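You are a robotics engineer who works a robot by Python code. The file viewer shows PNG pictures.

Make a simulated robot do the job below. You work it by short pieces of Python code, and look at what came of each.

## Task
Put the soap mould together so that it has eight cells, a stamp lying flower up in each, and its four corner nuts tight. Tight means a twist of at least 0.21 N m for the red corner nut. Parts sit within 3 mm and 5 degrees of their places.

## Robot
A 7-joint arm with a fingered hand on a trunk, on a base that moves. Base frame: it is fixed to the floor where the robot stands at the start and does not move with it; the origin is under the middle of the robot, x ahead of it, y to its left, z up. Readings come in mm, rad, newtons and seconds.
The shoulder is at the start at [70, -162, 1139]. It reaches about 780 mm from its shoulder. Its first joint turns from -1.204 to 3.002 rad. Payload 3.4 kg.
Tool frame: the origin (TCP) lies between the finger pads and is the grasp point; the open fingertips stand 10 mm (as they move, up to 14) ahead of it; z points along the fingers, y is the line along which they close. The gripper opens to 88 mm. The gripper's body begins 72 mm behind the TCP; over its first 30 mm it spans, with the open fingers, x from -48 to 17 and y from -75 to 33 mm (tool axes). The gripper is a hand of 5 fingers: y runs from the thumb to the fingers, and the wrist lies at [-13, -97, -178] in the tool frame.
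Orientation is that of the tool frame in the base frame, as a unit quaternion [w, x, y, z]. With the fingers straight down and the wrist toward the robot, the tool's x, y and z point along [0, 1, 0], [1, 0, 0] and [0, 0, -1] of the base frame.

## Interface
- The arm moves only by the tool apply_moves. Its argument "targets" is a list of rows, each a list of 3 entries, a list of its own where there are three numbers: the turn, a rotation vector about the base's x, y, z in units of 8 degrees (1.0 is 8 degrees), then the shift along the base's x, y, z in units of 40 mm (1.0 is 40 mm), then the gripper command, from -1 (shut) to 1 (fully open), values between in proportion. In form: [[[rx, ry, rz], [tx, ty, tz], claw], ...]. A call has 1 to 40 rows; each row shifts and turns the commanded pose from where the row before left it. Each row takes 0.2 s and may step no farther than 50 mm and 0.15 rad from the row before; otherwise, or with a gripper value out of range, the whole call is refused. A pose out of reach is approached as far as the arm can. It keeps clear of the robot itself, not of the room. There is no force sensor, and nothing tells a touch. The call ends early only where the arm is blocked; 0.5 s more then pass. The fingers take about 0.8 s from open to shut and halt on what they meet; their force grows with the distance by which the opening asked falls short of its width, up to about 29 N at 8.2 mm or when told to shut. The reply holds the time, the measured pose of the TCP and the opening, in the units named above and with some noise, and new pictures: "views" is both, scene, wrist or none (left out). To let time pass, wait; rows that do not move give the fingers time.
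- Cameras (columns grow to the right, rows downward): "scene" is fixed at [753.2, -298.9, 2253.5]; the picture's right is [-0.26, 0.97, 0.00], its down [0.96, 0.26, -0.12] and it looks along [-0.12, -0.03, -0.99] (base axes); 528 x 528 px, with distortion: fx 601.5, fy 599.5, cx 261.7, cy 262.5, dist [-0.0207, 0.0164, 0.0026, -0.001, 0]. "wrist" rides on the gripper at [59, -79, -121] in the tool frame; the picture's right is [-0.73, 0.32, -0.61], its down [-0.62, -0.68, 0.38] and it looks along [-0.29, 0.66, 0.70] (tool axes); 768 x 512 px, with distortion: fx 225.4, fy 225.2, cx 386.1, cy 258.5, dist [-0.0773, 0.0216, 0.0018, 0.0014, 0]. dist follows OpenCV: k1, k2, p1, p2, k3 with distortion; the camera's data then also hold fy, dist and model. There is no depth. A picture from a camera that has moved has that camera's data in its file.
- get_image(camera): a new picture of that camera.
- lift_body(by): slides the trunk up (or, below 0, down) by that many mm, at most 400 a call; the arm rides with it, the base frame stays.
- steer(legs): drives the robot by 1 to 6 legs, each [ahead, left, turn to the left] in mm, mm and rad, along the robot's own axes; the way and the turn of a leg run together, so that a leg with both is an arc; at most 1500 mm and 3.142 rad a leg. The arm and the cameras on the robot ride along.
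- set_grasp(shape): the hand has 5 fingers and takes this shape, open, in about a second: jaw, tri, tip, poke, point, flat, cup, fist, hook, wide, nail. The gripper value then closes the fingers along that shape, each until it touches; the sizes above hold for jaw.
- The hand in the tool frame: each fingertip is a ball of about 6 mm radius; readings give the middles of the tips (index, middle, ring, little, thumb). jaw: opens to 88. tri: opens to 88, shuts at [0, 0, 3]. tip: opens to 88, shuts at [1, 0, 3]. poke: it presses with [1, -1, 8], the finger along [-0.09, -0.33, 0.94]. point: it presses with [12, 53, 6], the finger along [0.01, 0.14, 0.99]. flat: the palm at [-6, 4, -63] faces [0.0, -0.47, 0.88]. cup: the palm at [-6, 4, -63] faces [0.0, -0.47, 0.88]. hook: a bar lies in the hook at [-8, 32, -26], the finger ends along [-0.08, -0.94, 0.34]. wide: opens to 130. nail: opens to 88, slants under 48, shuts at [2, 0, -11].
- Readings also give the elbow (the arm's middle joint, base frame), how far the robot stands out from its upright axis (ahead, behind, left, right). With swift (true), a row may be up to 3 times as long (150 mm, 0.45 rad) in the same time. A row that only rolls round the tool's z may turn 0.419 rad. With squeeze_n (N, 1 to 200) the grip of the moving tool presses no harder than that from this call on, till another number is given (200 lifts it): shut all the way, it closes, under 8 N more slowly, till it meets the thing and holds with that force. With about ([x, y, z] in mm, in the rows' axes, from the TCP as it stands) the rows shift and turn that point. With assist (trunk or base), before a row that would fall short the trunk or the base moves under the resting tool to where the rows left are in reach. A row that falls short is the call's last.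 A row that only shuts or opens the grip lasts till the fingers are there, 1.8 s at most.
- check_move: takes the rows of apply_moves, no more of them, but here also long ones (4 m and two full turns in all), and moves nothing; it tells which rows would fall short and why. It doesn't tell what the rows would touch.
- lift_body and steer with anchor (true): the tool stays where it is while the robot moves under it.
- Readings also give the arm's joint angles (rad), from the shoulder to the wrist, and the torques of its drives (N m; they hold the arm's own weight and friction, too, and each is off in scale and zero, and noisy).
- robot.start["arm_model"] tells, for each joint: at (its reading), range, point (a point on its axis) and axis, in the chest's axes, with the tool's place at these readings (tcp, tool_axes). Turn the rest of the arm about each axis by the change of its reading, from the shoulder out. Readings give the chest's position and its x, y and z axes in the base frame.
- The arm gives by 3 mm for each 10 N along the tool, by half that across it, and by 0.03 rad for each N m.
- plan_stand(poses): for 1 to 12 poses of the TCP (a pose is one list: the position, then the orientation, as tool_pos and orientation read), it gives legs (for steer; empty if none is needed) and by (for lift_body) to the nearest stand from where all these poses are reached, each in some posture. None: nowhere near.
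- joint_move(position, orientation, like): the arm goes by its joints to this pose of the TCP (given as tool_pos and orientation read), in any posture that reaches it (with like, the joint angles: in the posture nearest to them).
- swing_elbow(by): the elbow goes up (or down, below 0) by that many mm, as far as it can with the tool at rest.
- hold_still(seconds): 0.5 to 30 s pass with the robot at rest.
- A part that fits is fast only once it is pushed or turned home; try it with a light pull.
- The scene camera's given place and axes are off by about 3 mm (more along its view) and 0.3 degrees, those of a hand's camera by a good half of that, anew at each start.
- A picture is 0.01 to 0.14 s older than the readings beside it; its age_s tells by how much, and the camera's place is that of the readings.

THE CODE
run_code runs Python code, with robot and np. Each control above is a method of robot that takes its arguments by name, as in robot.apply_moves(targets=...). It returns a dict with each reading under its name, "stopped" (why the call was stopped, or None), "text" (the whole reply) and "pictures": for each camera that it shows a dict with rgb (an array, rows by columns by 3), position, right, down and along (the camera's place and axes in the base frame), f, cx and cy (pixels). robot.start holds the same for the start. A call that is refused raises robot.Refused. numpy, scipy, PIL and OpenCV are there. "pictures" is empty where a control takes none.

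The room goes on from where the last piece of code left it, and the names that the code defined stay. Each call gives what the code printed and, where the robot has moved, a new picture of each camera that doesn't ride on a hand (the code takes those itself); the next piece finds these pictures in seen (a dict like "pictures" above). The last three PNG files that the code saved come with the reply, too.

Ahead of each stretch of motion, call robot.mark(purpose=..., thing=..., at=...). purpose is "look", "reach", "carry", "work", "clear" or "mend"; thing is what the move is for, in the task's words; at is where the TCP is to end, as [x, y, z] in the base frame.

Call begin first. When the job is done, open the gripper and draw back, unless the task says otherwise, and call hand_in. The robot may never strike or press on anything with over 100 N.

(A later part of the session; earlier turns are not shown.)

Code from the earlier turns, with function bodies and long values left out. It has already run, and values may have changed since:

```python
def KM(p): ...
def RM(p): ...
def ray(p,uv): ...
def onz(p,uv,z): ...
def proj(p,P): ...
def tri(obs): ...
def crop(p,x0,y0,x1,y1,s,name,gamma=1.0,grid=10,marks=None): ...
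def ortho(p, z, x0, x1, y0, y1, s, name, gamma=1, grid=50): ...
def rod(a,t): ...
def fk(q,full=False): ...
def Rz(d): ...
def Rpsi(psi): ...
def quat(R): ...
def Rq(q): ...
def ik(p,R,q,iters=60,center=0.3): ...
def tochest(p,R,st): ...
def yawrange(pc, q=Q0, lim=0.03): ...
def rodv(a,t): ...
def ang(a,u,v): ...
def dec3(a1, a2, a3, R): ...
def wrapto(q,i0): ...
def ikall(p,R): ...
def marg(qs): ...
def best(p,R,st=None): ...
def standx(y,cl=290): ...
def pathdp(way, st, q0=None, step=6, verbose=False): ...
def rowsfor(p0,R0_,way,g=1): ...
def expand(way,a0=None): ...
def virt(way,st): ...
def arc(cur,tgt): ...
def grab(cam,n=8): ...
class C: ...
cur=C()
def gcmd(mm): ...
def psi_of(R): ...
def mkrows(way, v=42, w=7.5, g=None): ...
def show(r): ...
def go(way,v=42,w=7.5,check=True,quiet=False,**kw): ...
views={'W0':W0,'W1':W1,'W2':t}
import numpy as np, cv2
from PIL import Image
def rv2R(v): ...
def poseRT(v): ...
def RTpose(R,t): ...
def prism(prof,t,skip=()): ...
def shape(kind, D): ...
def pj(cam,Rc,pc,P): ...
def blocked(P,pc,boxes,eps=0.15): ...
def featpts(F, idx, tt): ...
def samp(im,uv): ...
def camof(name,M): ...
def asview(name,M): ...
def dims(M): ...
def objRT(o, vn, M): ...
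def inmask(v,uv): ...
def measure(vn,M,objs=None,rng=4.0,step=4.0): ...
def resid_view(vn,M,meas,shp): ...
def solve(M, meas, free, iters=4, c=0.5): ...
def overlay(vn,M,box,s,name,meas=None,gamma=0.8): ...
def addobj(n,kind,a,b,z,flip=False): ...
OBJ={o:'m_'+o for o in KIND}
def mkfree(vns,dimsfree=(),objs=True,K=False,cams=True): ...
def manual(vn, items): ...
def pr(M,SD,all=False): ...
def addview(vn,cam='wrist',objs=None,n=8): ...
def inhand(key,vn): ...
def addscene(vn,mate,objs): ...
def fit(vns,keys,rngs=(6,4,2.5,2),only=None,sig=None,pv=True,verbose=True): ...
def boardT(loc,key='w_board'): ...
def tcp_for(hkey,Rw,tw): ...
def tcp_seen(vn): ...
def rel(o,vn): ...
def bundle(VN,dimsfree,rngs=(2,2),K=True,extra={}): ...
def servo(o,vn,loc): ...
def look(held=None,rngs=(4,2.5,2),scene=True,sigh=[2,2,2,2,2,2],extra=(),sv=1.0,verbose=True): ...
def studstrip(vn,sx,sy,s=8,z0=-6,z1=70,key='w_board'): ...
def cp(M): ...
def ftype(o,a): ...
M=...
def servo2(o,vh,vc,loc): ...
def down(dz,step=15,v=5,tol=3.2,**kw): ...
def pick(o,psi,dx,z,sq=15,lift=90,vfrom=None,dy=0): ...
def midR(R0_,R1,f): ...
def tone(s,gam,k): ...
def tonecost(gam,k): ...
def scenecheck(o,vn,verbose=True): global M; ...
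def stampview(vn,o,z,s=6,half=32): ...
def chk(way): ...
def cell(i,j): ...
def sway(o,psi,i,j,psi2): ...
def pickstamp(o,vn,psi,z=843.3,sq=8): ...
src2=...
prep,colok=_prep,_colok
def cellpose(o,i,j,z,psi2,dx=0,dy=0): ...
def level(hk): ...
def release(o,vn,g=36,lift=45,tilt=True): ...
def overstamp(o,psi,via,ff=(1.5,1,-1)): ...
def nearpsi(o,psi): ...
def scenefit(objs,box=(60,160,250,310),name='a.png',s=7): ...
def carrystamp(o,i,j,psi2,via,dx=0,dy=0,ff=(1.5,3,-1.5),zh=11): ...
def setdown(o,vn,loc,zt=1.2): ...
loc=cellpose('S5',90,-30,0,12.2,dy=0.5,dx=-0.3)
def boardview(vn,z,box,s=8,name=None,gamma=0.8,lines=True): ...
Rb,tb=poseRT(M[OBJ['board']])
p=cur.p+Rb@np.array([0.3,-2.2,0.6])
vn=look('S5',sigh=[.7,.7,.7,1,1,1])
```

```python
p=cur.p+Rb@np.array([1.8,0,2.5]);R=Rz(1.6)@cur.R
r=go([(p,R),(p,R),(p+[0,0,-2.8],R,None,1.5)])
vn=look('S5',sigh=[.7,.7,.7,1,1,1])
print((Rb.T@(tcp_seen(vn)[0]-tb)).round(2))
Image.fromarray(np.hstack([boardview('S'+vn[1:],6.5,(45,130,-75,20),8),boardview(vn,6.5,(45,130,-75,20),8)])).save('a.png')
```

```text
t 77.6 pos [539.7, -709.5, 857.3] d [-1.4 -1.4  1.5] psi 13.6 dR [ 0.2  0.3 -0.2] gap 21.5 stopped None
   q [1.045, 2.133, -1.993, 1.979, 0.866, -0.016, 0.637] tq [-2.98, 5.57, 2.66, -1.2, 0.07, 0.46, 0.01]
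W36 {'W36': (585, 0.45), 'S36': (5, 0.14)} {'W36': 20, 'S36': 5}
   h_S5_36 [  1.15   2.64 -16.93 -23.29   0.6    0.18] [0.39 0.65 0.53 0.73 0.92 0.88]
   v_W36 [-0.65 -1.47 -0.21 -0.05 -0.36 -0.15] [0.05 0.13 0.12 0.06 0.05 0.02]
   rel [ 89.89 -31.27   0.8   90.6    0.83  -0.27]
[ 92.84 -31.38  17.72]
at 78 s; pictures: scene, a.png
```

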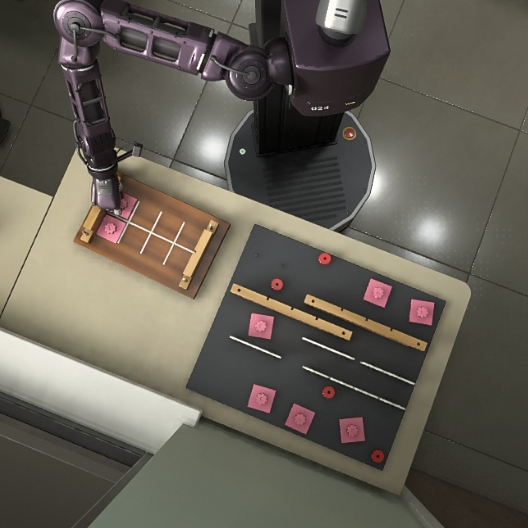

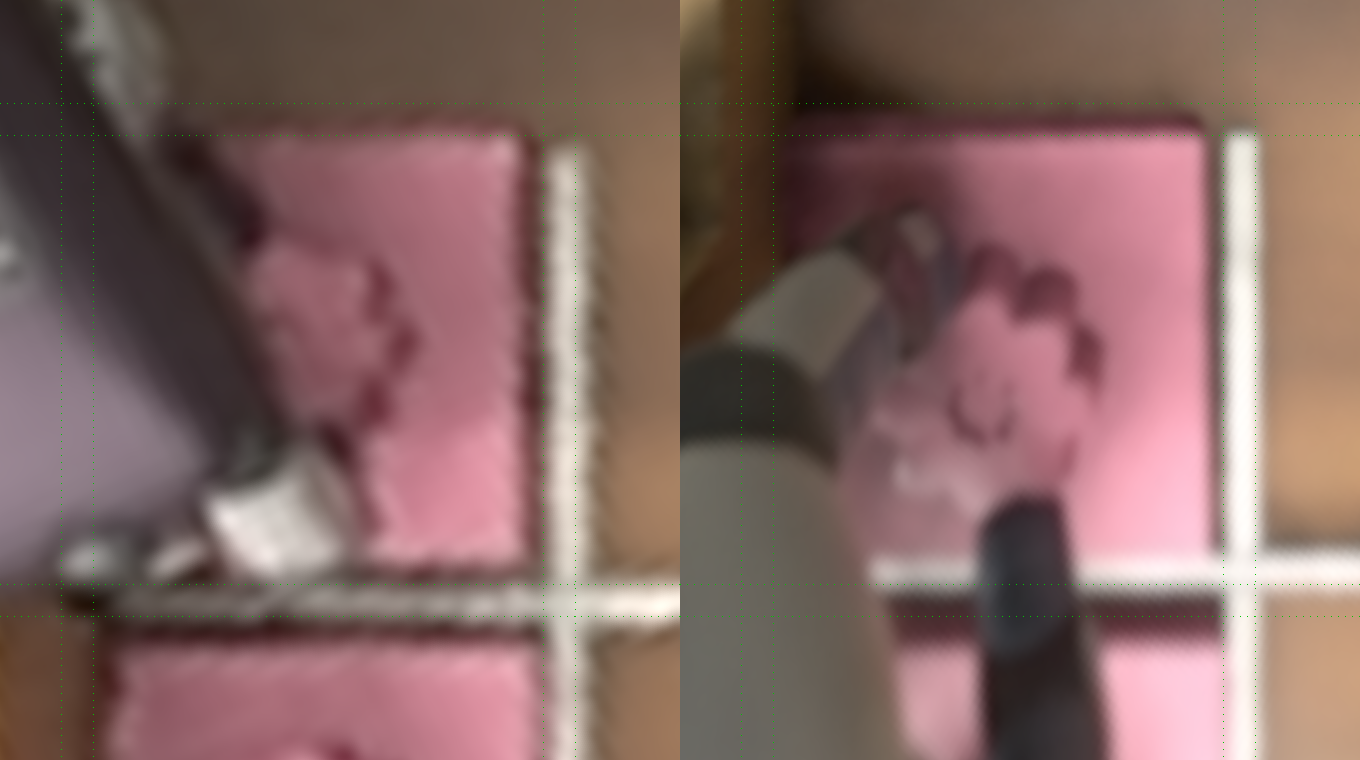

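```python
def release(o,vn,g=34,lift=45,loc=None):
    M['b_'+o]=rel(o,vn);M['b_'+o][[4,5]]=0;M['b_'+o][2]=0.7
    if loc is not None: M['b_'+o][:2]=loc
    robot.mark(purpose='clear',thing='stamp',at=[float(x) for x in cur.p+[0,0,lift]])
    go([(cur.p+[0,0,1.2],cur.R,gcmd(g)),(cur.p+[0,0,1.8],cur.R),(cur.p+[0,0,1.8],cur.R),(cur.p+[0,0,1.8],cur.R),(cur.p+[0,0,lift],cur.R,None,15)],squeeze_n=8)
    OBJ[o]='b_'+o
    return look(None,extra=[(o,[2,2,0,2,0,0]),('board',[1,1,0,.5,0,0])])
r=go([(cur.p+Rb@np.array([0,2.2,0.3]),cur.R)])
vn=look('S5',sigh=[.7,.7,.7,1,1,1])
v1=release('S5',vn,g=38,lift=22)
Image.fromarray(np.hstack([boardview('S'+v1[1:],6.5,(45,130,-75,70),7),boardview(v1,6.5,(45,130,-75,70),7)])).save('a.png')
```

```text
t 78.1 pos [540.8, -710.4, 857.6] d [-2.4 -1.9  1.5] psi 13.6 dR [ 0.2  0.3 -0.2] gap 21.5 stopped None
   q [1.038, 2.126, -1.988, 1.972, 0.867, -0.012, 0.641] tq [-3.36, 5.57, 2.78, -1.21, 0.08, 0.37, 0.01]
W37 {'W37': (589, 0.37), 'S37': (5, 0.05)} {'W37': 31, 'S37': 5}
   h_S5_37 [  0.81   1.9  -16.81 -23.06   0.96   0.32] [0.27 0.18 0.52 0.47 0.87 0.88]
   v_W37 [-0.87 -1.41 -0.09 -0.12 -0.3  -0.16] [0.05 0.12 0.12 0.06 0.05 0.02]
   rel [ 90.78 -30.06   0.42  90.89   1.2   -0.17]
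t 79.7 pos [542.2, -710.5, 878.8] d [-1.  -2.   0.7] psi 13.8 dR [ 0.1  0.3 -0. ] gap 38.4 stopped None
   q [0.904, 2.159, -1.874, 2.011, 0.894, 0.016, 0.667] tq [-3.07, 7.63, 2.94, -1.29, 0.12, 0.54, 0.07]
W38 {'W38': (640, 0.45), 'S38': (129, 0.11)} {'W38': 0, 'S38': 0}
   v_W38 [-0.21 -1.11 -1.34 -0.15 -0.23 -0.01] [0.13 0.18 0.12 0.05 0.05 0.07]
   b_S5 [ 91.04 -29.19   0.7   91.26   0.     0.  ] [0.18 0.13 0.   0.39 0.   0.  ]
   w_board2 [ 586.58 -625.02  839.89 -100.21    0.      0.  ] [0.1  0.13 0.   0.06 0.   0.  ]
at 80 s; pictures: scene, a.png
```

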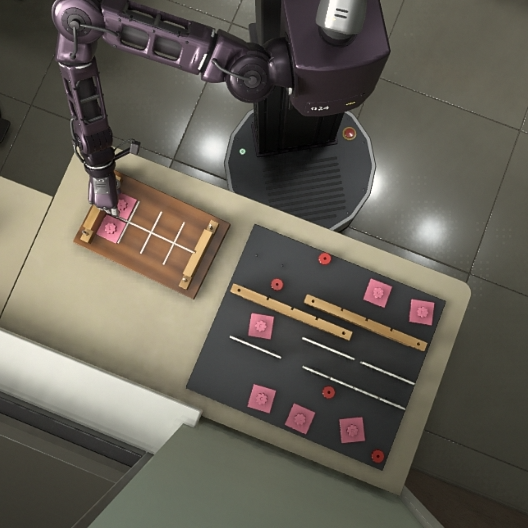

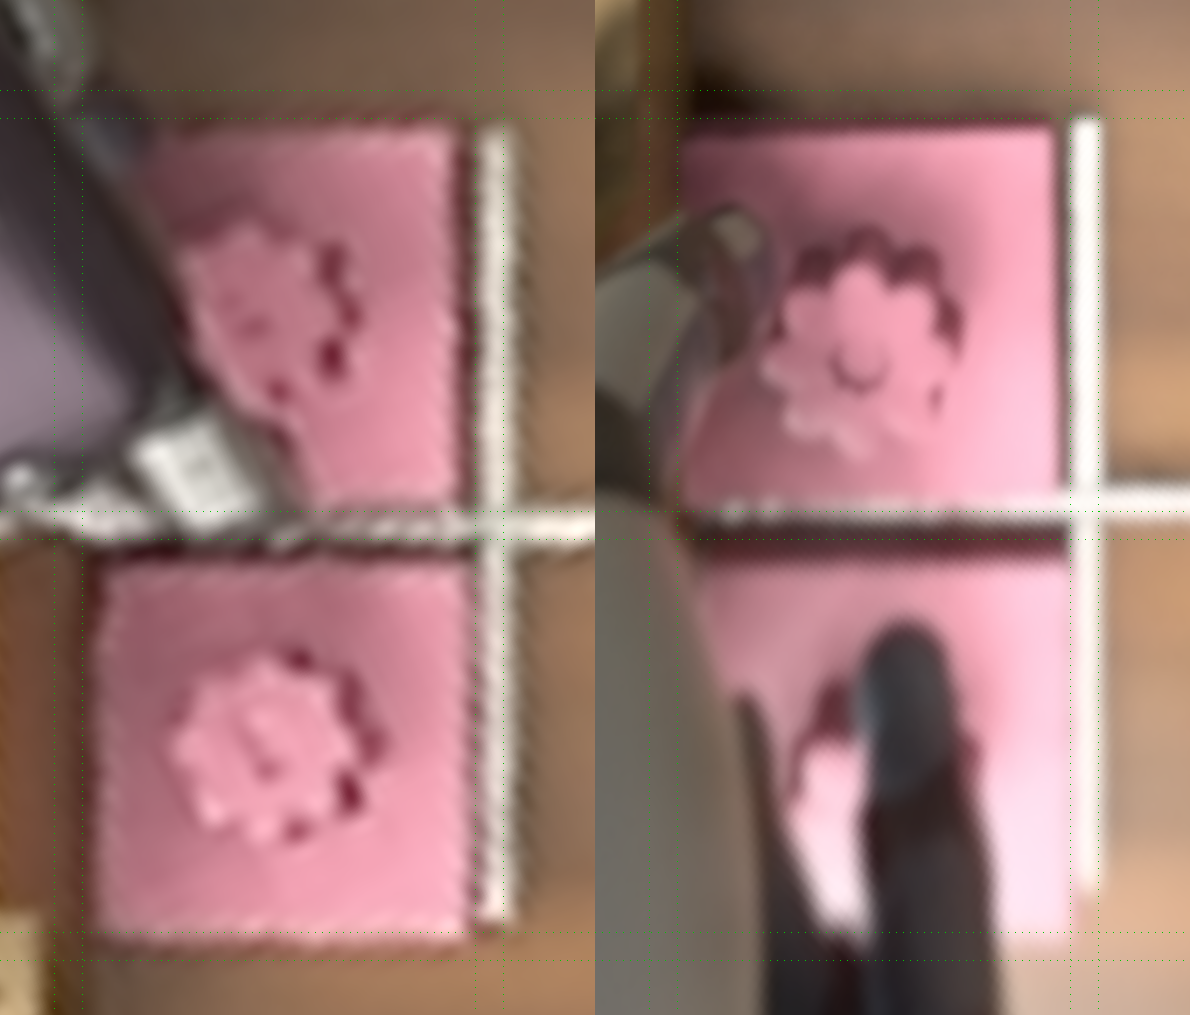

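```python
robot.mark(purpose='mend',thing='stamp',at=[601,-719,858])
Rb,tb=poseRT(M[OBJ['board']])
ps,Rs=tcp_seen('W37');pc,Rc=views['W37']['cmd'];off=pc-ps;print(off)
R=Rpsi(12.3);p=tb+Rb@np.array([90.6,29.3,18.2])-R[:,0]*1.0+off+[-1.0,0,0]
r=go([(p+[0,0,20],R,None,32),(p+[0,0,5],R,None,15),(p,R,None,5)])
r=go([(cur.p,cur.R,-1)],squeeze_n=5)
M['h_S1b']=np.array([0,1.2,-17.3,-22.7,0,0]);OBJ['S1']='h_S1b'
vn=look('S1',sigh=[2,2,1,2,1,1]);print((Rb.T@(tcp_seen(vn)[0]-tb)).round(2),r['fingertips'])
Image.fromarray(np.hstack([boardview('S'+vn[1:],6.5,(45,130,-75,70),7),boardview(vn,6.5,(45,130,-75,70),7)])).save('a.png')
```

```text
[ 3.08011015  2.53766084 -1.0212957 ]
t 81.1 pos [600.9, -718.5, 857.2] d [-0.8 -0.7  0.1] psi 12.5 dR [0.2 0.3 0.2] gap 38.9 stopped None
   q [0.738, 1.965, -1.717, 1.812, 0.949, 0.044, 0.744] tq [-0.1, 10.8, 2.62, -1.6, 0.09, 0.37, 0.0]
t 82.2 pos [600.8, -718.9, 857.5] d [-0.9 -1.1  0.4] psi 12.5 dR [0.1 0.2 0.2] gap 22.4 stopped None
   q [0.738, 1.967, -1.717, 1.812, 0.949, 0.044, 0.744] tq [-0.12, 9.89, 2.57, -1.87, 0.09, 0.38, -0.03]
W39 {'W39': (488, 0.48), 'S39': (2, 0.22)} {'W39': 29, 'S39': 2}
   h_S1_39 [ -0.07   1.22 -16.51 -22.21   0.18  -0.13] [0.88 1.86 0.66 0.81 0.92 0.57]
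   v_W39 [-0.64 -1.01  0.03 -0.07 -0.21  0.16] [0.06 0.08 0.09 0.04 0.05 0.03]
   rel [89.42 30.66  0.66 90.61  0.33 -0.08]
[90.55 31.22 17.16] [[-0.2, 15.8, 3.1], [-6.8, -3.1, -39.9], [-21.2, -5.7, -47.3], [-29.4, -5.9, -52.0], [0.9, -18.1, 1.6]]
at 82 s; pictures: scene, a.png
```

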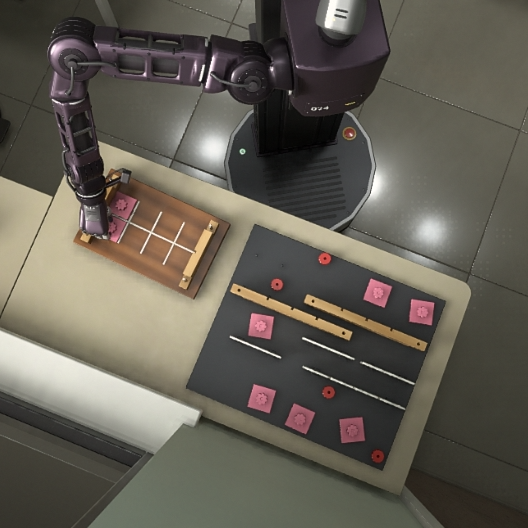

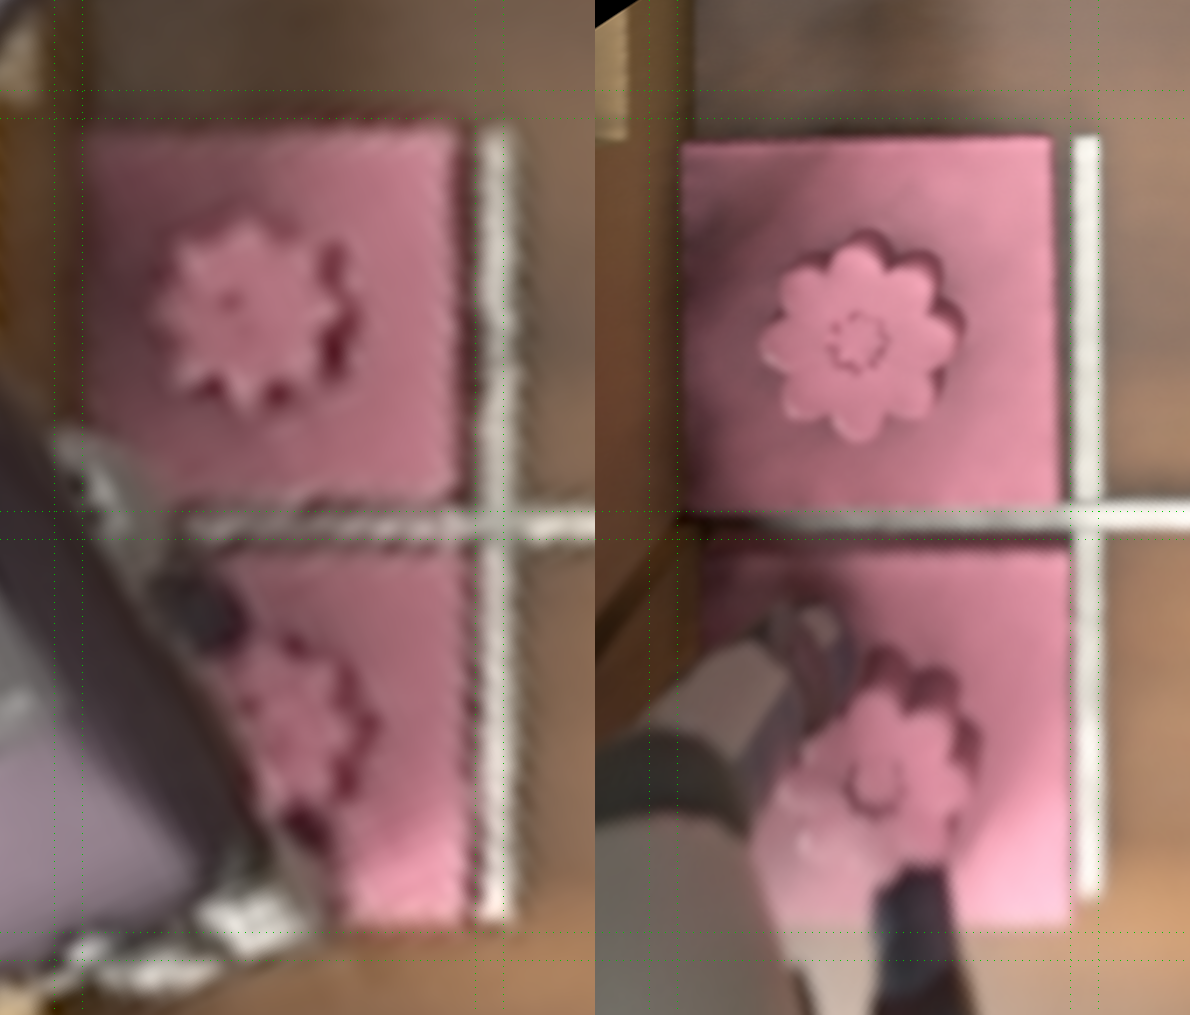

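```python
M['D_a'][0]=53.0
r=go([(cur.p+Rb@np.array([0.8,-2.0,0.6]),cur.R)])
v1=release('S1',vn,g=36,lift=60,loc=[90,29.6])
boardview(v1,6.2,(45,130,-75,70),7,'a.png')
psi=nearpsi('S6',20)
vn=overstamp('S6',psi,[([690,-600,945],14),([830,-370,935],psi)],ff=(0.8,3,-1))
if vn: overlay(vn,M,(240,200,500,440),4,'b.png',1)
```

```text
t 83.5 pos [599.0, -719.7, 858.1] d [-0.5 -1.4  0.4] psi 12.5 dR [0.1 0.2 0.2] gap 20.7 stopped None
   q [0.75, 1.974, -1.73, 1.817, 0.949, 0.045, 0.738] tq [-1.16, 10.28, 2.15, -0.88, 0.05, 0.3, 0.0]
t 85.6 pos [597.3, -720.5, 917.5] d [-2.2 -2.2 -0.2] psi 12.5 dR [0.1 0.2 0.2] gap 34.6 stopped None
   q [0.398, 2.133, -1.45, 1.901, 0.942, 0.154, 0.888] tq [-0.48, 11.75, 2.07, -2.45, 0.15, 0.47, 0.0]
W40 {'W40': (619, 0.37), 'S40': (133, 0.14)} {'W40': 0, 'S40': 0}
   v_W40 [-0.69 -0.41 -0.41 -0.05 -0.28  0.1 ] [0.16 0.17 0.13 0.04 0.05 0.04]
   b_S1 [90.57 28.73  0.7  89.96  0.    0.  ] [0.2  0.22 0.   0.59 0.   0.  ]
   w_board2 [ 586.69 -624.96  839.89 -100.16    0.      0.  ] [0.1  0.13 0.   0.04 0.   0.  ]
t 90.2 pos [892.9, -268.0, 864.1] d [-1.1 -0.4 -0.9] psi 21.2 dR [0.2 0.1 0. ] gap 35.6 stopped None
   q [1.066, 0.403, -0.738, 0.73, 0.684, -0.951, 0.227] tq [13.98, 2.72, 2.22, 2.53, 0.04, 0.55, 0.02]
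W41 {'W41': (461, 0.19)} {'W41': 0}
   v_W41 [ 0.89  1.32 -0.33 -0.09  0.05  0.11] [0.03 0.17 0.19 0.06 0.04 0.01]
   m_S6 [ 893.15 -270.81    0.     88.99    0.      0.  ] [0.17 0.37 0.   0.45 0.   0.  ]
tcp-stamp [ -0.7   3.3 864.9] 21.2
at 90 s; pictures: scene, a.png, b.png
```

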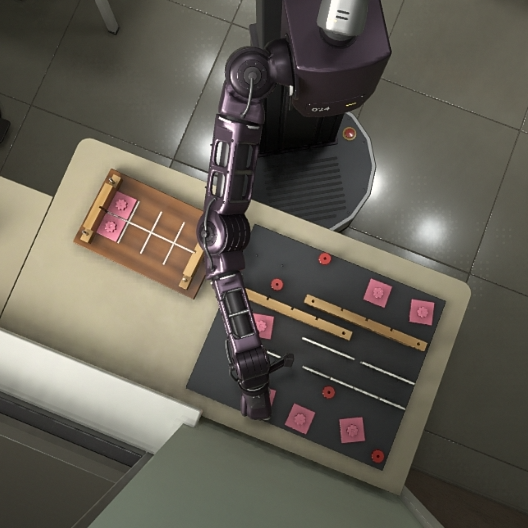

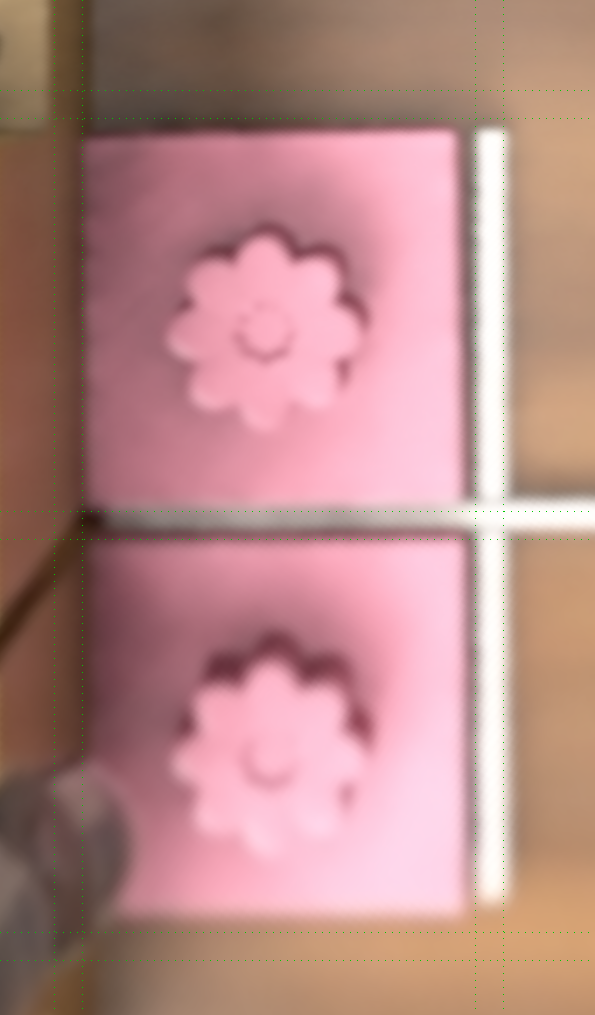

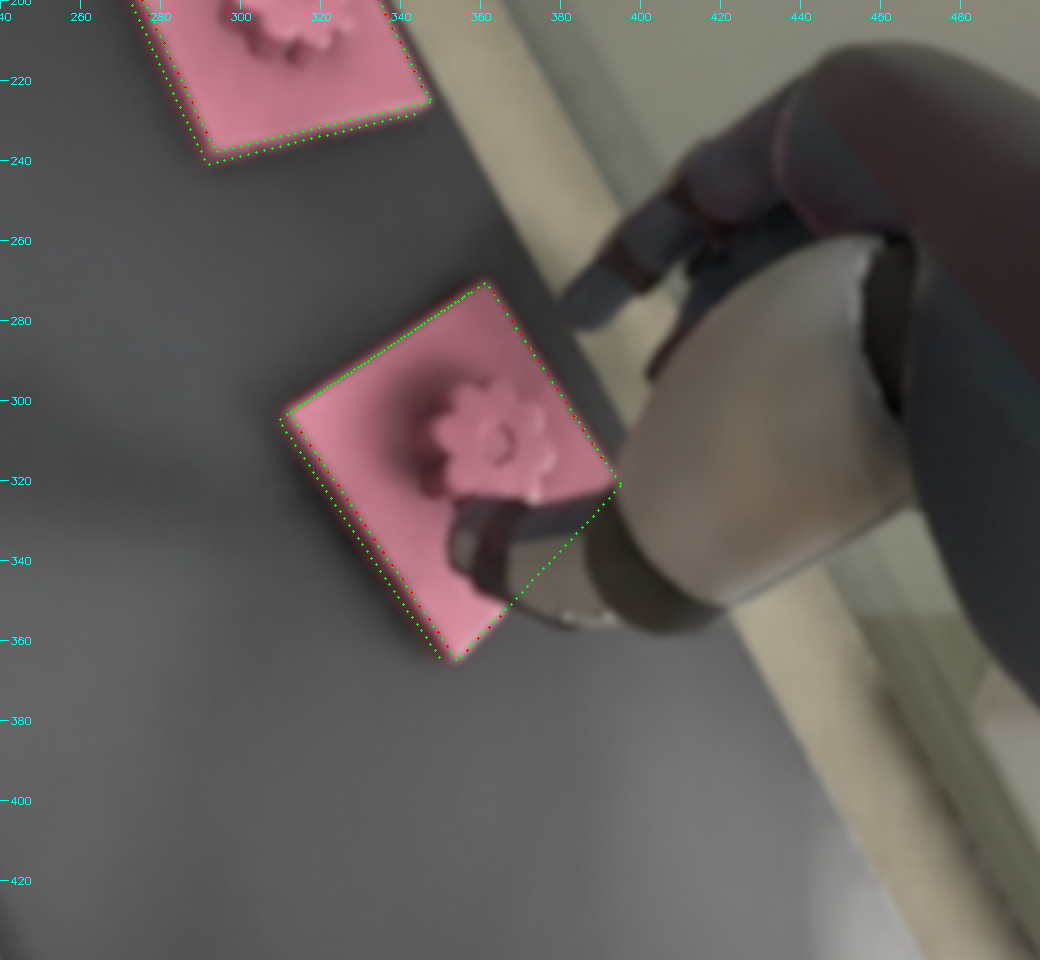

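```python
src2=src2.replace("                if f[0]=='s' and sc: continue\n","""                if f[0]=='s' and sc: continue
                if k=='stamp':
                    names=list(O)
                    nb=[q for q in nb if KIND[names[int(dense[q,4])//1000]]=='stamp']
                    tw_=[q for q in nb if dense[q,4]==me+4]
                    if tw_ and min(abs((dense[q,:2]-uv[j])@n) for q in tw_)<1.2: nb=[q for q in nb if q not in tw_]
""")
src2=src2.replace("gr=np.linalg.norm(np.gradient(I,0.25,axis=0),axis=1);sc_=gr","gr=np.linalg.norm(np.gradient(I,0.25,axis=0),axis=1);sc_=gr\n                if k=='stamp': sc_=np.abs(np.gradient(I@np.array([.5,-1,.5]),0.25))*3")
_prep,_colok=prep,colok
exec(src2);prep,colok=_prep,_colok
# test on old views
for v in('W33','W34','W36','W37'):
    fit([v,'S'+v[1:]],[views[v]['objs']['S5']],rngs=(2.5,2),sig={views[v]['objs']['S5']:[2,2,2,2,1,1]},only=['S5','board','B'],verbose=False);print(v,M[views[v]['objs']['S5']].round(2),rel('S5',v).round(2))
fit(['W32'],[views['W32']['objs']['S5']],rngs=(2.5,2),sig={views['W32']['objs']['S5']:[2,2,2,2,1,1]})
fit([vn],['m_S6'],rngs=(2,2),sig={'m_S6':[2,2,0,2,0,0]})
overlay('W34',M,(270,220,450,400),6,'a.png',1)
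```

```text
W33 [  1.08   1.4  -17.45 -21.77   0.26   0.69] [ 89.44 -31.23   9.4   89.09   0.48   0.08]
W34 [  0.81   1.67 -16.13 -24.1    1.08   0.4 ] [ 89.16 -29.11   4.27  88.31   1.49  -0.23]
W36 [  0.45   1.67 -15.89 -22.9    0.83  -0.3 ] [ 91.14 -31.51   1.73  90.99   1.14  -0.74]
W37 [  0.46   1.84 -15.81 -23.07   1.46  -0.17] [ 91.06 -30.35   1.28  90.89   1.83  -0.61]
{'W32': (542, 0.2)}
   h_S5_32 [  0.87   1.27 -17.33 -22.01   0.2    0.17] [0.38 0.23 0.61 0.42 0.75 0.51]
   v_W32 [-0.39  0.68  0.29 -0.03  0.02  0.13] [0.04 0.07 0.16 0.04 0.04 0.01]
    W32 {'S5': 58}
{'W41': (475, 0.18)}
   m_S6 [ 893.15 -270.82    0.     88.95    0.      0.  ] [0.16 0.21 0.   0.35 0.   0.  ]
   v_W41 [ 0.88  1.19 -0.22 -0.09  0.05  0.12] [0.03 0.16 0.18 0.05 0.04 0.01]
    W41 {'S6': 47}
at 90 s; pictures: a.png
```

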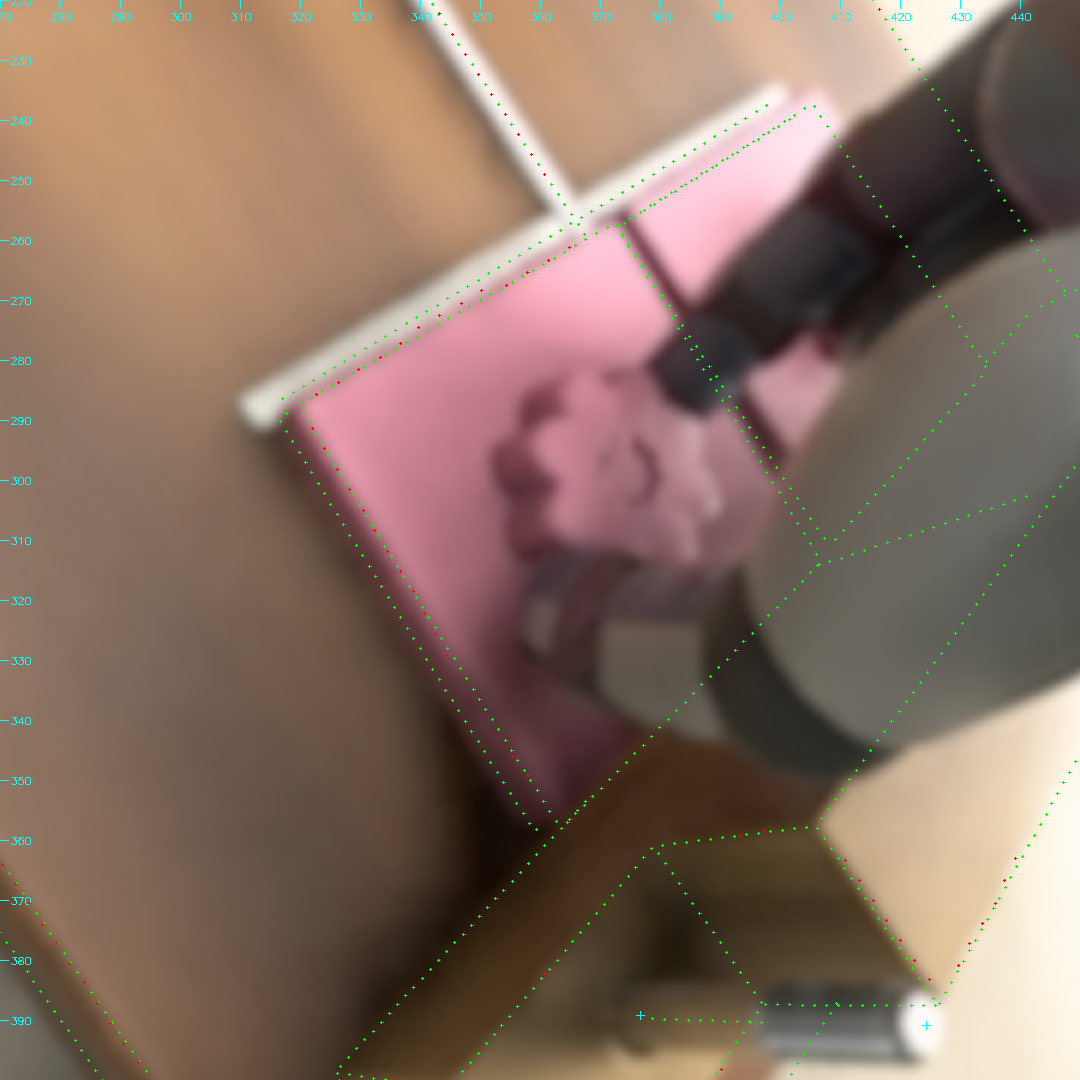

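```python
def carrystamp(o,i,j,psi2,via,dx=0,dy=0,ff=(1.5,3,-1.5),zh=12,up=55):
    b=cell(i,j);robot.mark(purpose='carry',thing='stamp',at=[round(b[0]),round(b[1]),857])
    r=go([(cur.p+[0,0,8],cur.R,None,8),(cur.p+[0,0,32],cur.R,None,24)]);print(r['fingertips'][0],r['fingertips'][4])
    vn=look(o,rngs=(5,3,2),sigh=[2,2,1,3,1.5,1.5],scene=False)
    if r['finger_gap']<12 or abs(M[OBJ[o]][2]+17)>3: print('BAD GRIP');return vn,False
    loc=cellpose(o,i,j,zh,psi2,dx=dx,dy=dy)
    p,R=tcp_for(OBJ[o],*boardT(loc,OBJ['board']));p=p+ff;print(np.round(loc,1),p.round(1),round(psi_of(R),1))
    r=go([(cur.p+[0,0,up],cur.R)]+via+[(p+[0,0,62],R),(p+[0,0,25],R,None,22),(p,R,None,13)],v=40)
    if r is None: return vn,False
    vn=look(o,sigh=[.7,.7,.4,1.5,.7,.7])
    return vn,True
def stepto(o,vn,loc,z,v=3.5,gain=1.0):
    r0=rel(o,vn);Rb,tb=poseRT(M[OBJ['board']])
    d=np.array([loc[0],loc[1],z])-r0[:3];d[:2]*=gain;d=Rb@d;R=Rz(loc[3]-r0[3])@cur.R;p=cur.p+d
    go([(p-[0,0,d[2]*0.7],R,None,8),(p,R,None,v)])
    return look(o,sigh=[.5,.5,.3,1,.5,.5])
def pair(vn,z,box,s=7,name='a.png'):
    Image.fromarray(np.hstack([boardview('S'+vn[1:],z,box,s),boardview(vn,z,box,s)])).save(name)
pickstamp('S6',vn,nearpsi('S6',20),z=845.8)
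vn,ok=carrystamp('S6',30,30,12.2,[([700,-560,945],14)],ff=(2,2.5,-0.5))
if ok:
    loc=cellpose('S6',30,30,0,12.2,dy=0.2)
    vn=stepto('S6',vn,loc,5.2)
    pair(vn,rel('S6',vn)[2]+5.8,(-15,75,-20,70))
```

```text
t 91.1 pos [893.4, -273.0, 845.4] d [-2.5 -2.4 -0.4] psi 21.2 dR [ 0.3  0.4 -0.2] gap 35.6 stopped None
   q [1.059, 0.379, -0.731, 0.644, 0.695, -0.887, 0.182] tq [14.22, 2.05, 1.85, 2.24, 0.03, 0.62, 0.01]
t 92.3 pos [893.5, -273.0, 845.2] d [-2.4 -2.4 -0.6] psi 21.2 dR [ 0.3  0.4 -0.2] gap 22.6 stopped None
   q [1.059, 0.379, -0.733, 0.644, 0.693, -0.887, 0.182] tq [13.99, 2.28, 1.91, 2.71, 0.03, 0.56, 0.05]
[[1.5, 14.0, 2.6], [-6.8, -2.9, -42.6], [-21.2, -5.9, -48.6], [-31.4, -5.6, -54.1], [-1.1, -19.2, 2.4]]
[ -1.2   0.3 -17.4 -22.5   0.    0. ]
t 93.2 pos [894.3, -271.1, 879.9] d [-1.6 -0.5  2.1] psi 21.2 dR [ 0.3  0.4 -0.2] gap 21.8 stopped None
   q [1.075, 0.421, -0.724, 0.77, 0.682, -0.995, 0.229] tq [14.86, 2.13, 2.37, 2.21, 0.1, 0.66, -0.02]
[-0.2, 13.5, 2.0] [-1.1, -19.2, 2.4]
W42 {'W42': (468, 0.19)} {'W42': 57}
   h_S6_42 [ -1.62   1.52 -16.63 -21.44  -0.09  -1.15] [0.3  0.23 0.5  0.46 0.93 0.56]
   v_W42 [-0.3  -1.49  0.85 -0.12 -0.1   0.02] [0.04 0.19 0.22 0.07 0.04 0.01]
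   rel [-402.55  237.25   23.73   99.96   -0.03   -1.03]
[30.1 30.1 12.  90.   0.   0. ] [ 615.2 -658.6  868. ] 11.3
t 98.1 pos [611.8, -662.2, 870.0] d [-3.4 -3.6  2. ] psi 11.0 dR [ 0.2  0.1 -0.3] gap 20.4 stopped None
   q [0.824, 1.951, -1.642, 1.991, 0.668, -0.229, 1.07] tq [0.6, 8.48, 3.67, -0.83, -0.04, 0.28, 0.05]
W43 {'W43': (682, 0.53), 'S43': (14, 0.44)} {'W43': 55, 'S43': 14}
   h_S6_43 [ -1.19   2.2  -16.7  -23.14   0.02  -0.64] [0.22 0.18 0.32 0.43 0.61 0.46]
   v_W43 [-0.79 -1.56 -0.22 -0.15  0.06 -0.05] [0.06 0.09 0.08 0.04 0.05 0.02]
   rel [30.64 29.06 12.47 88.01  0.    0.82]
t 99.2 pos [614.0, -661.2, 861.1] d [-2.5 -2.9  0.4] psi 13.1 dR [ 0.   0.1 -0.2] gap 20.4 stopped None
   q [0.81, 1.929, -1.648, 1.96, 0.663, -0.19, 1.049] tq [0.55, 8.68, 3.28, -1.32, -0.05, 0.44, 0.07]
W44 {'W44': (655, 0.47), 'S44': (14, 0.35)} {'W44': 50, 'S44': 14}
   h_S6_44 [ -1.13   2.09 -16.76 -23.05   0.13  -0.45] [0.18 0.15 0.25 0.39 0.46 0.38]
   v_W44 [ 0.09 -1.39 -0.06 -0.14 -0.04 -0.07] [0.05 0.09 0.08 0.04 0.05 0.02]
   rel [29.49 31.13  5.08 90.11  0.09  0.95]
at 99 s; pictures: scene, a.png
```

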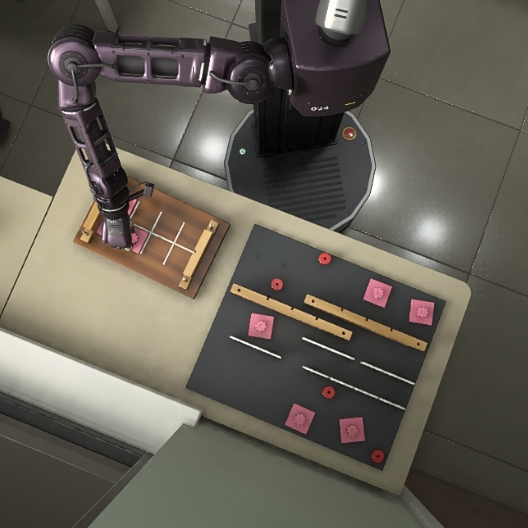

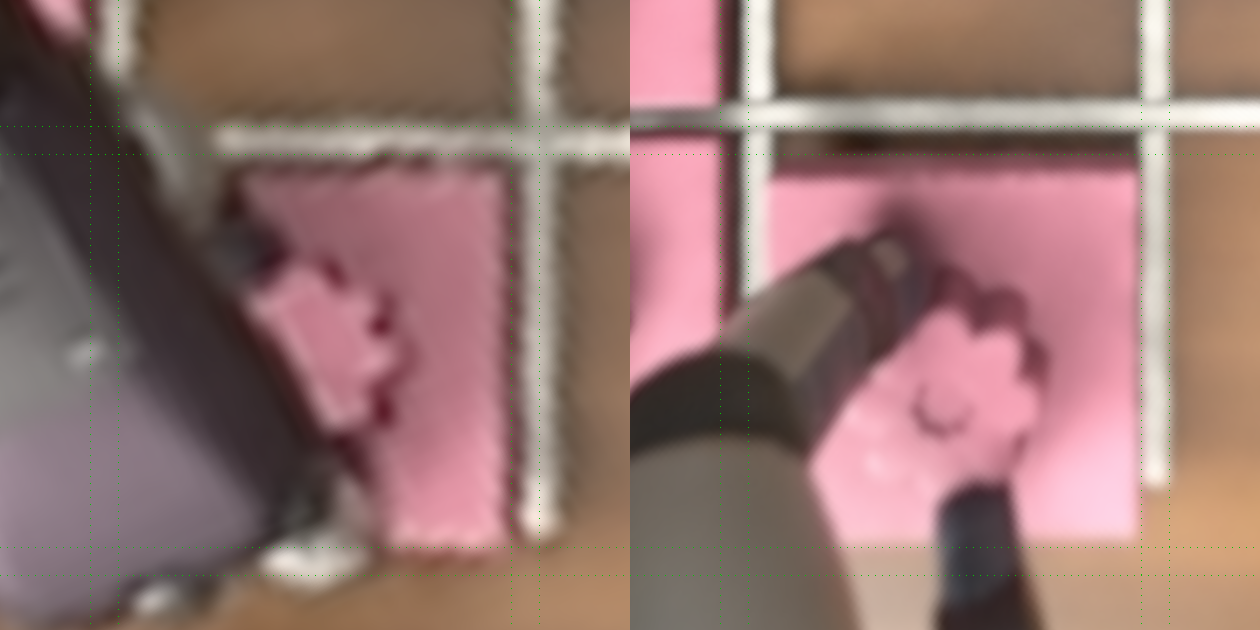

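```python
def finish(o,vn,i,j,psi2,lift=55,g=36):
    loc=cellpose(o,i,j,0,psi2,dy=-0.3*np.sign(j))
    vn=stepto(o,vn,loc,1.1,v=2.5,gain=0.9);r1=rel(o,vn)
    if r1[2]>2.2 or abs(r1[0]-loc[0])>1.6 or abs(r1[1]-loc[1])>1.4 or abs(r1[3]%90-45)<43:
        print('CHECK');pair(vn,r1[2]+5.8,(i-45,i+45,j-45,j+45));return vn,False
    v1=release(o,vn,g=g,lift=lift);boardview(v1,6.5,(i-45,i+45,j-45,j+45),7,'a.png')
    return v1,True
v1,ok=finish('S6',vn,30,30,12.2)
if ok:
    psi=nearpsi('S4',28)
    vn=overstamp('S4',psi,[([680,-520,945],20)],ff=(1.5,2,-0.5))
    if vn: overlay(vn,M,(240,200,500,440),4,'b.png',1)
```

```text
t 100.1 pos [613.7, -661.2, 857.5] d [-1.5 -2.6  0.8] psi 13.1 dR [ 0.2  0.1 -0.1] gap 20.4 stopped None
   q [0.834, 1.923, -1.676, 1.957, 0.646, -0.19, 1.058] tq [-0.27, 8.61, 3.46, -1.23, 0.05, 0.41, -0.01]
W45 {'W45': (634, 0.41), 'S45': (14, 0.47)} {'W45': 49, 'S45': 14}
   h_S6_45 [ -0.85   2.17 -16.75 -23.12   0.21  -0.26] [0.19 0.15 0.26 0.39 0.46 0.43]
   v_W45 [-0.29 -2.07 -0.69 -0.16 -0.04 -0.01] [0.05 0.08 0.07 0.04 0.04 0.02]
   rel [29.71 30.14  1.88 90.    0.21  1.05]
t 102.1 pos [612.5, -660.4, 913.6] d [-2.7 -1.8  1.9] psi 13.1 dR [ 0.   0.1 -0.1] gap 37.5 stopped None
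   q [0.534, 2.065, -1.375, 2.04, 0.843, -0.133, 0.988] tq [-0.18, 11.03, 3.22, -1.69, 0.08, 0.45, 0.0]
W46 {'W46': (657, 0.34), 'S46': (118, 0.16)} {'W46': 0, 'S46': 0}
   v_W46 [-0.39 -1.67 -0.54 -0.09 -0.11  0.08] [0.16 0.17 0.09 0.04 0.05 0.04]
   b_S6 [30.19 30.53  0.7  89.26  0.    0.  ] [0.18 0.2  0.   0.55 0.   0.  ]
   w_board2 [ 586.7  -625.01  839.89 -100.11    0.      0.  ] [0.12 0.13 0.   0.04 0.   0.  ]
t 105.3 pos [732.0, -314.7, 866.5] d [-1.8 -1.2  1. ] psi 28.7 dR [ 0.1  0.2 -0.1] gap 38.5 stopped None
   q [0.717, 0.911, -0.881, 1.813, 0.686, -1.131, 0.719] tq [8.94, 6.12, 4.61, 1.62, -0.16, 0.45, 0.03]
W47 {'W47': (714, 0.28)} {'W47': 0}
   v_W47 [ 0.06  0.14  0.27 -0.03 -0.18 -0.05] [0.04 0.09 0.1  0.05 0.05 0.02]
   m_S4 [ 732.65 -315.34    0.     96.38    0.      0.  ] [0.18 0.18 0.   0.49 0.   0.  ]
tcp-stamp [ -1.2   0.5 866.5] 28.7
at 105 s; pictures: scene, a.png, b.png
```

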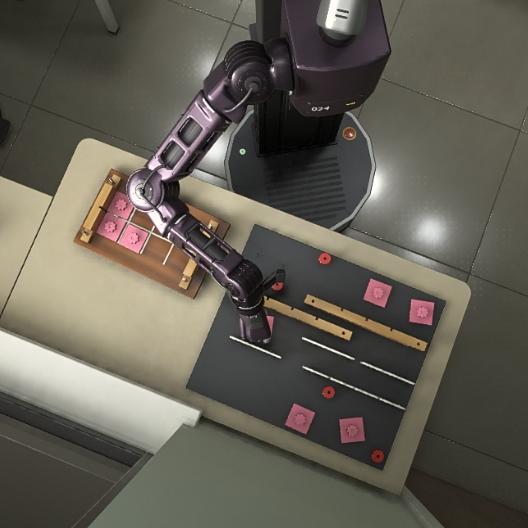

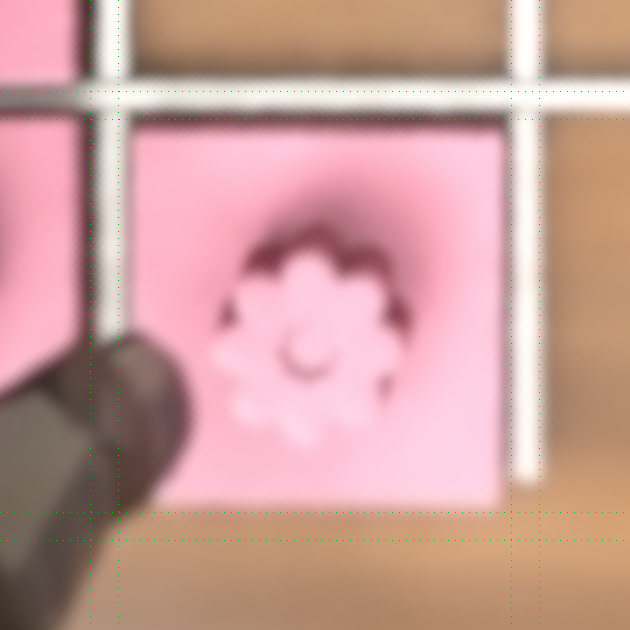

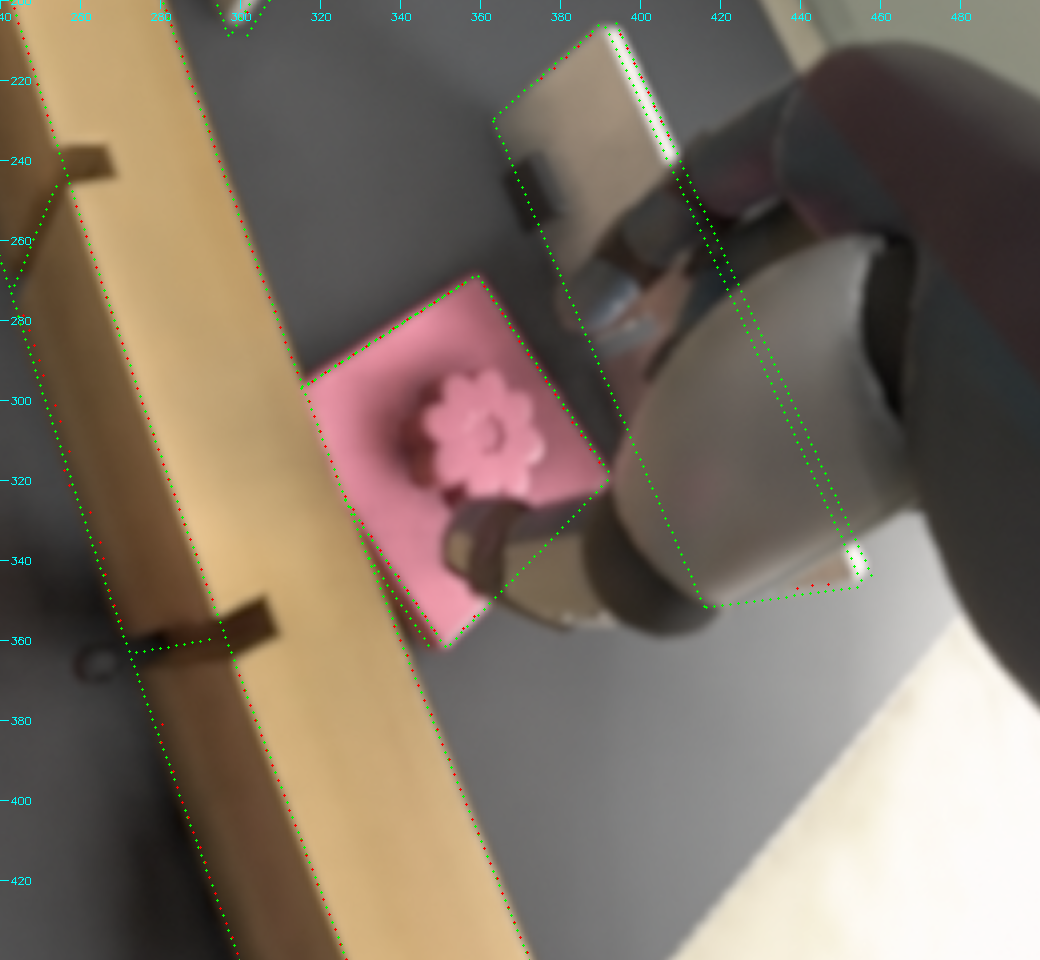

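```python
def dostamp(o,vn,psi,i,j,psi2,via,dx=0,ff=(2.2,2.8,-0.8),up=55,lift=55):
    pickstamp(o,vn,nearpsi(o,psi),z=845.8)
    vn,ok=carrystamp(o,i,j,psi2,via,dx=dx,ff=ff,up=up)
    if not ok: return vn,False
    loc=cellpose(o,i,j,0,psi2,dy=0.2*np.sign(j))
    vn=stepto(o,vn,loc,5.2,gain=0.85)
    r1=rel(o,vn)
    if abs(r1[0]-loc[0])>1.7 or abs(r1[1]-loc[1])>1.9:
        print('OFF');pair(vn,r1[2]+5.8,(i-45,i+45,j-45,j+45));return vn,False
    return finish(o,vn,i,j,psi2,lift=lift)
v1,ok=dostamp('S4',vn,28,30,-30,12.2,[([660,-540,940],18)],up=50)
```

```text
t 106.2 pos [735.0, -316.0, 846.3] d [-1.2 -2.3  1.5] psi 28.7 dR [ 0.2  0.3 -0.3] gap 38.5 stopped None
   q [0.688, 0.895, -0.89, 1.766, 0.66, -1.08, 0.71] tq [8.62, 6.13, 4.62, 1.47, -0.11, 0.54, 0.0]
t 107.6 pos [735.1, -316.1, 846.5] d [-1.1 -2.4  1.7] psi 28.7 dR [ 0.3  0.3 -0.3] gap 24.8 stopped None
   q [0.688, 0.895, -0.89, 1.768, 0.66, -1.08, 0.71] tq [8.84, 5.48, 4.55, 1.41, -0.19, 0.51, 0.02]
[[-0.1, 17.7, 3.3], [-7.1, -3.0, -42.1], [-21.0, -6.0, -49.0], [-31.3, -6.4, -53.9], [-0.4, -17.0, 2.2]]
[ -1.2   0.3 -17.4 -22.5   0.    0. ]
t 108.5 pos [736.1, -315.9, 877.9] d [-0.1 -2.2  1.1] psi 28.7 dR [ 0.2  0.3 -0.3] gap 21.2 stopped None
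   q [0.733, 0.918, -0.866, 1.824, 0.71, -1.157, 0.709] tq [9.55, 5.25, 4.69, 1.13, -0.17, 0.53, -0.01]
[-0.1, 17.7, 3.3] [0.3, -16.4, 1.7]
W48 {'W48': (719, 0.25)} {'W48': 44}
   h_S4_48 [  1.02   1.8  -17.57 -21.79  -0.44   0.48] [0.55 0.27 0.81 0.48 0.93 0.63]
   v_W48 [-0.86 -0.31 -0.29  0.02 -0.06  0.06] [0.04 0.1  0.12 0.05 0.05 0.02]
   rel [-332.3    89.55   20.94  107.02   -0.27    0.6 ]
[ 30.1 -30.1  12.   90.    0.    0. ] [ 553.2 -648.6  868.6] 11.7
t 112.9 pos [551.1, -651.6, 870.3] d [-2.1 -3.   1.7] psi 11.9 dR [0.3 0.  0.2] gap 0.0 stopped None
   q [1.098, 2.112, -1.943, 2.18, 0.387, -0.276, 1.175] tq [-1.75, 5.27, 3.21, -0.45, -0.01, 0.29, 0.03]
W49 {'W49': (639, 0.49)} {'W49': 0}
   h_S4_49 [  1.02   1.8  -17.57 -21.79  -0.44   0.48] [0.7 0.7 0.4 1.5 0.7 0.7]
   v_W49 [ 0.47 -0.01 -0.76 -0.1  -0.25  0.04] [0.05 0.12 0.07 0.05 0.05 0.02]
   rel [ 30.61 -29.59  12.29  90.27   0.15  -0.04]
t 113.8 pos [552.3, -650.5, 862.8] d [-0.4 -2.4  1.2] psi 11.4 dR [ 0.2 -0.  -0.1] gap 0.0 stopped None
   q [1.145, 2.101, -1.988, 2.173, 0.365, -0.29, 1.187] tq [-1.91, 4.87, 3.05, -0.23, -0.1, 0.29, 0.03]
W50 {'W50': (654, 0.48), 'S50': (1, 1.5)} {'W50': 0, 'S50': 1}
   h_S4_50 [  1.08   1.77 -17.57 -21.83  -0.44   0.49] [0.49 0.5  0.3  1.   0.5  0.5 ]
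   v_W50 [ 0.36 -1.    0.32 -0.19 -0.3   0.11] [0.04 0.11 0.06 0.05 0.05 0.02]
   rel [ 29.86 -29.26   5.55  89.68   0.19  -0.09]
t 114.8 pos [552.5, -651.1, 857.4] d [ 0.3 -2.9  0.3] psi 11.4 dR [ 0.2 -0.  -0.3] gap 0.0 stopped None
   q [1.173, 2.096, -2.021, 2.166, 0.346, -0.295, 1.194] tq [-1.76, 4.42, 3.08, -0.31, -0.07, 0.26, 0.04]
W51 {'W51': (660, 0.5)} {'W51': 0}
   h_S4_51 [  1.08   1.77 -17.57 -21.83  -0.44   0.49] [0.5 0.5 0.3 1.  0.5 0.5]
   v_W51 [ 0.04 -0.5  -0.51 -0.19 -0.31  0.07] [0.04 0.12 0.06 0.05 0.05 0.02]
   rel [ 29.21 -29.9    0.52  89.72   0.15  -0.09]
t 116.8 pos [550.3, -649.6, 914.0] d [-1.9 -1.4  1.9] psi 11.4 dR [ 0.2 -0.  -0.3] gap 35.8 stopped None
   q [0.894, 2.197, -1.714, 2.257, 0.52, -0.244, 1.154] tq [-2.32, 7.14, 3.21, -0.95, 0.02, 0.4, 0.03]
W52 {'W52': (613, 0.32), 'S52': (92, 0.12)} {'W52': 0, 'S52': 0}
   v_W52 [-1.19 -2.77 -1.18 -0.1  -0.23  0.1 ] [0.15 0.21 0.09 0.04 0.06 0.04]
   b_S4 [ 29.22 -27.88   0.7   89.87   0.     0.  ] [2.   0.56 0.   1.66 0.   0.  ]
   w_board2 [ 586.56 -624.78  839.89 -100.11    0.      0.  ] [0.12 0.15 0.   0.04 0.   0.  ]
at 117 s; pictures: scene, a.png
```

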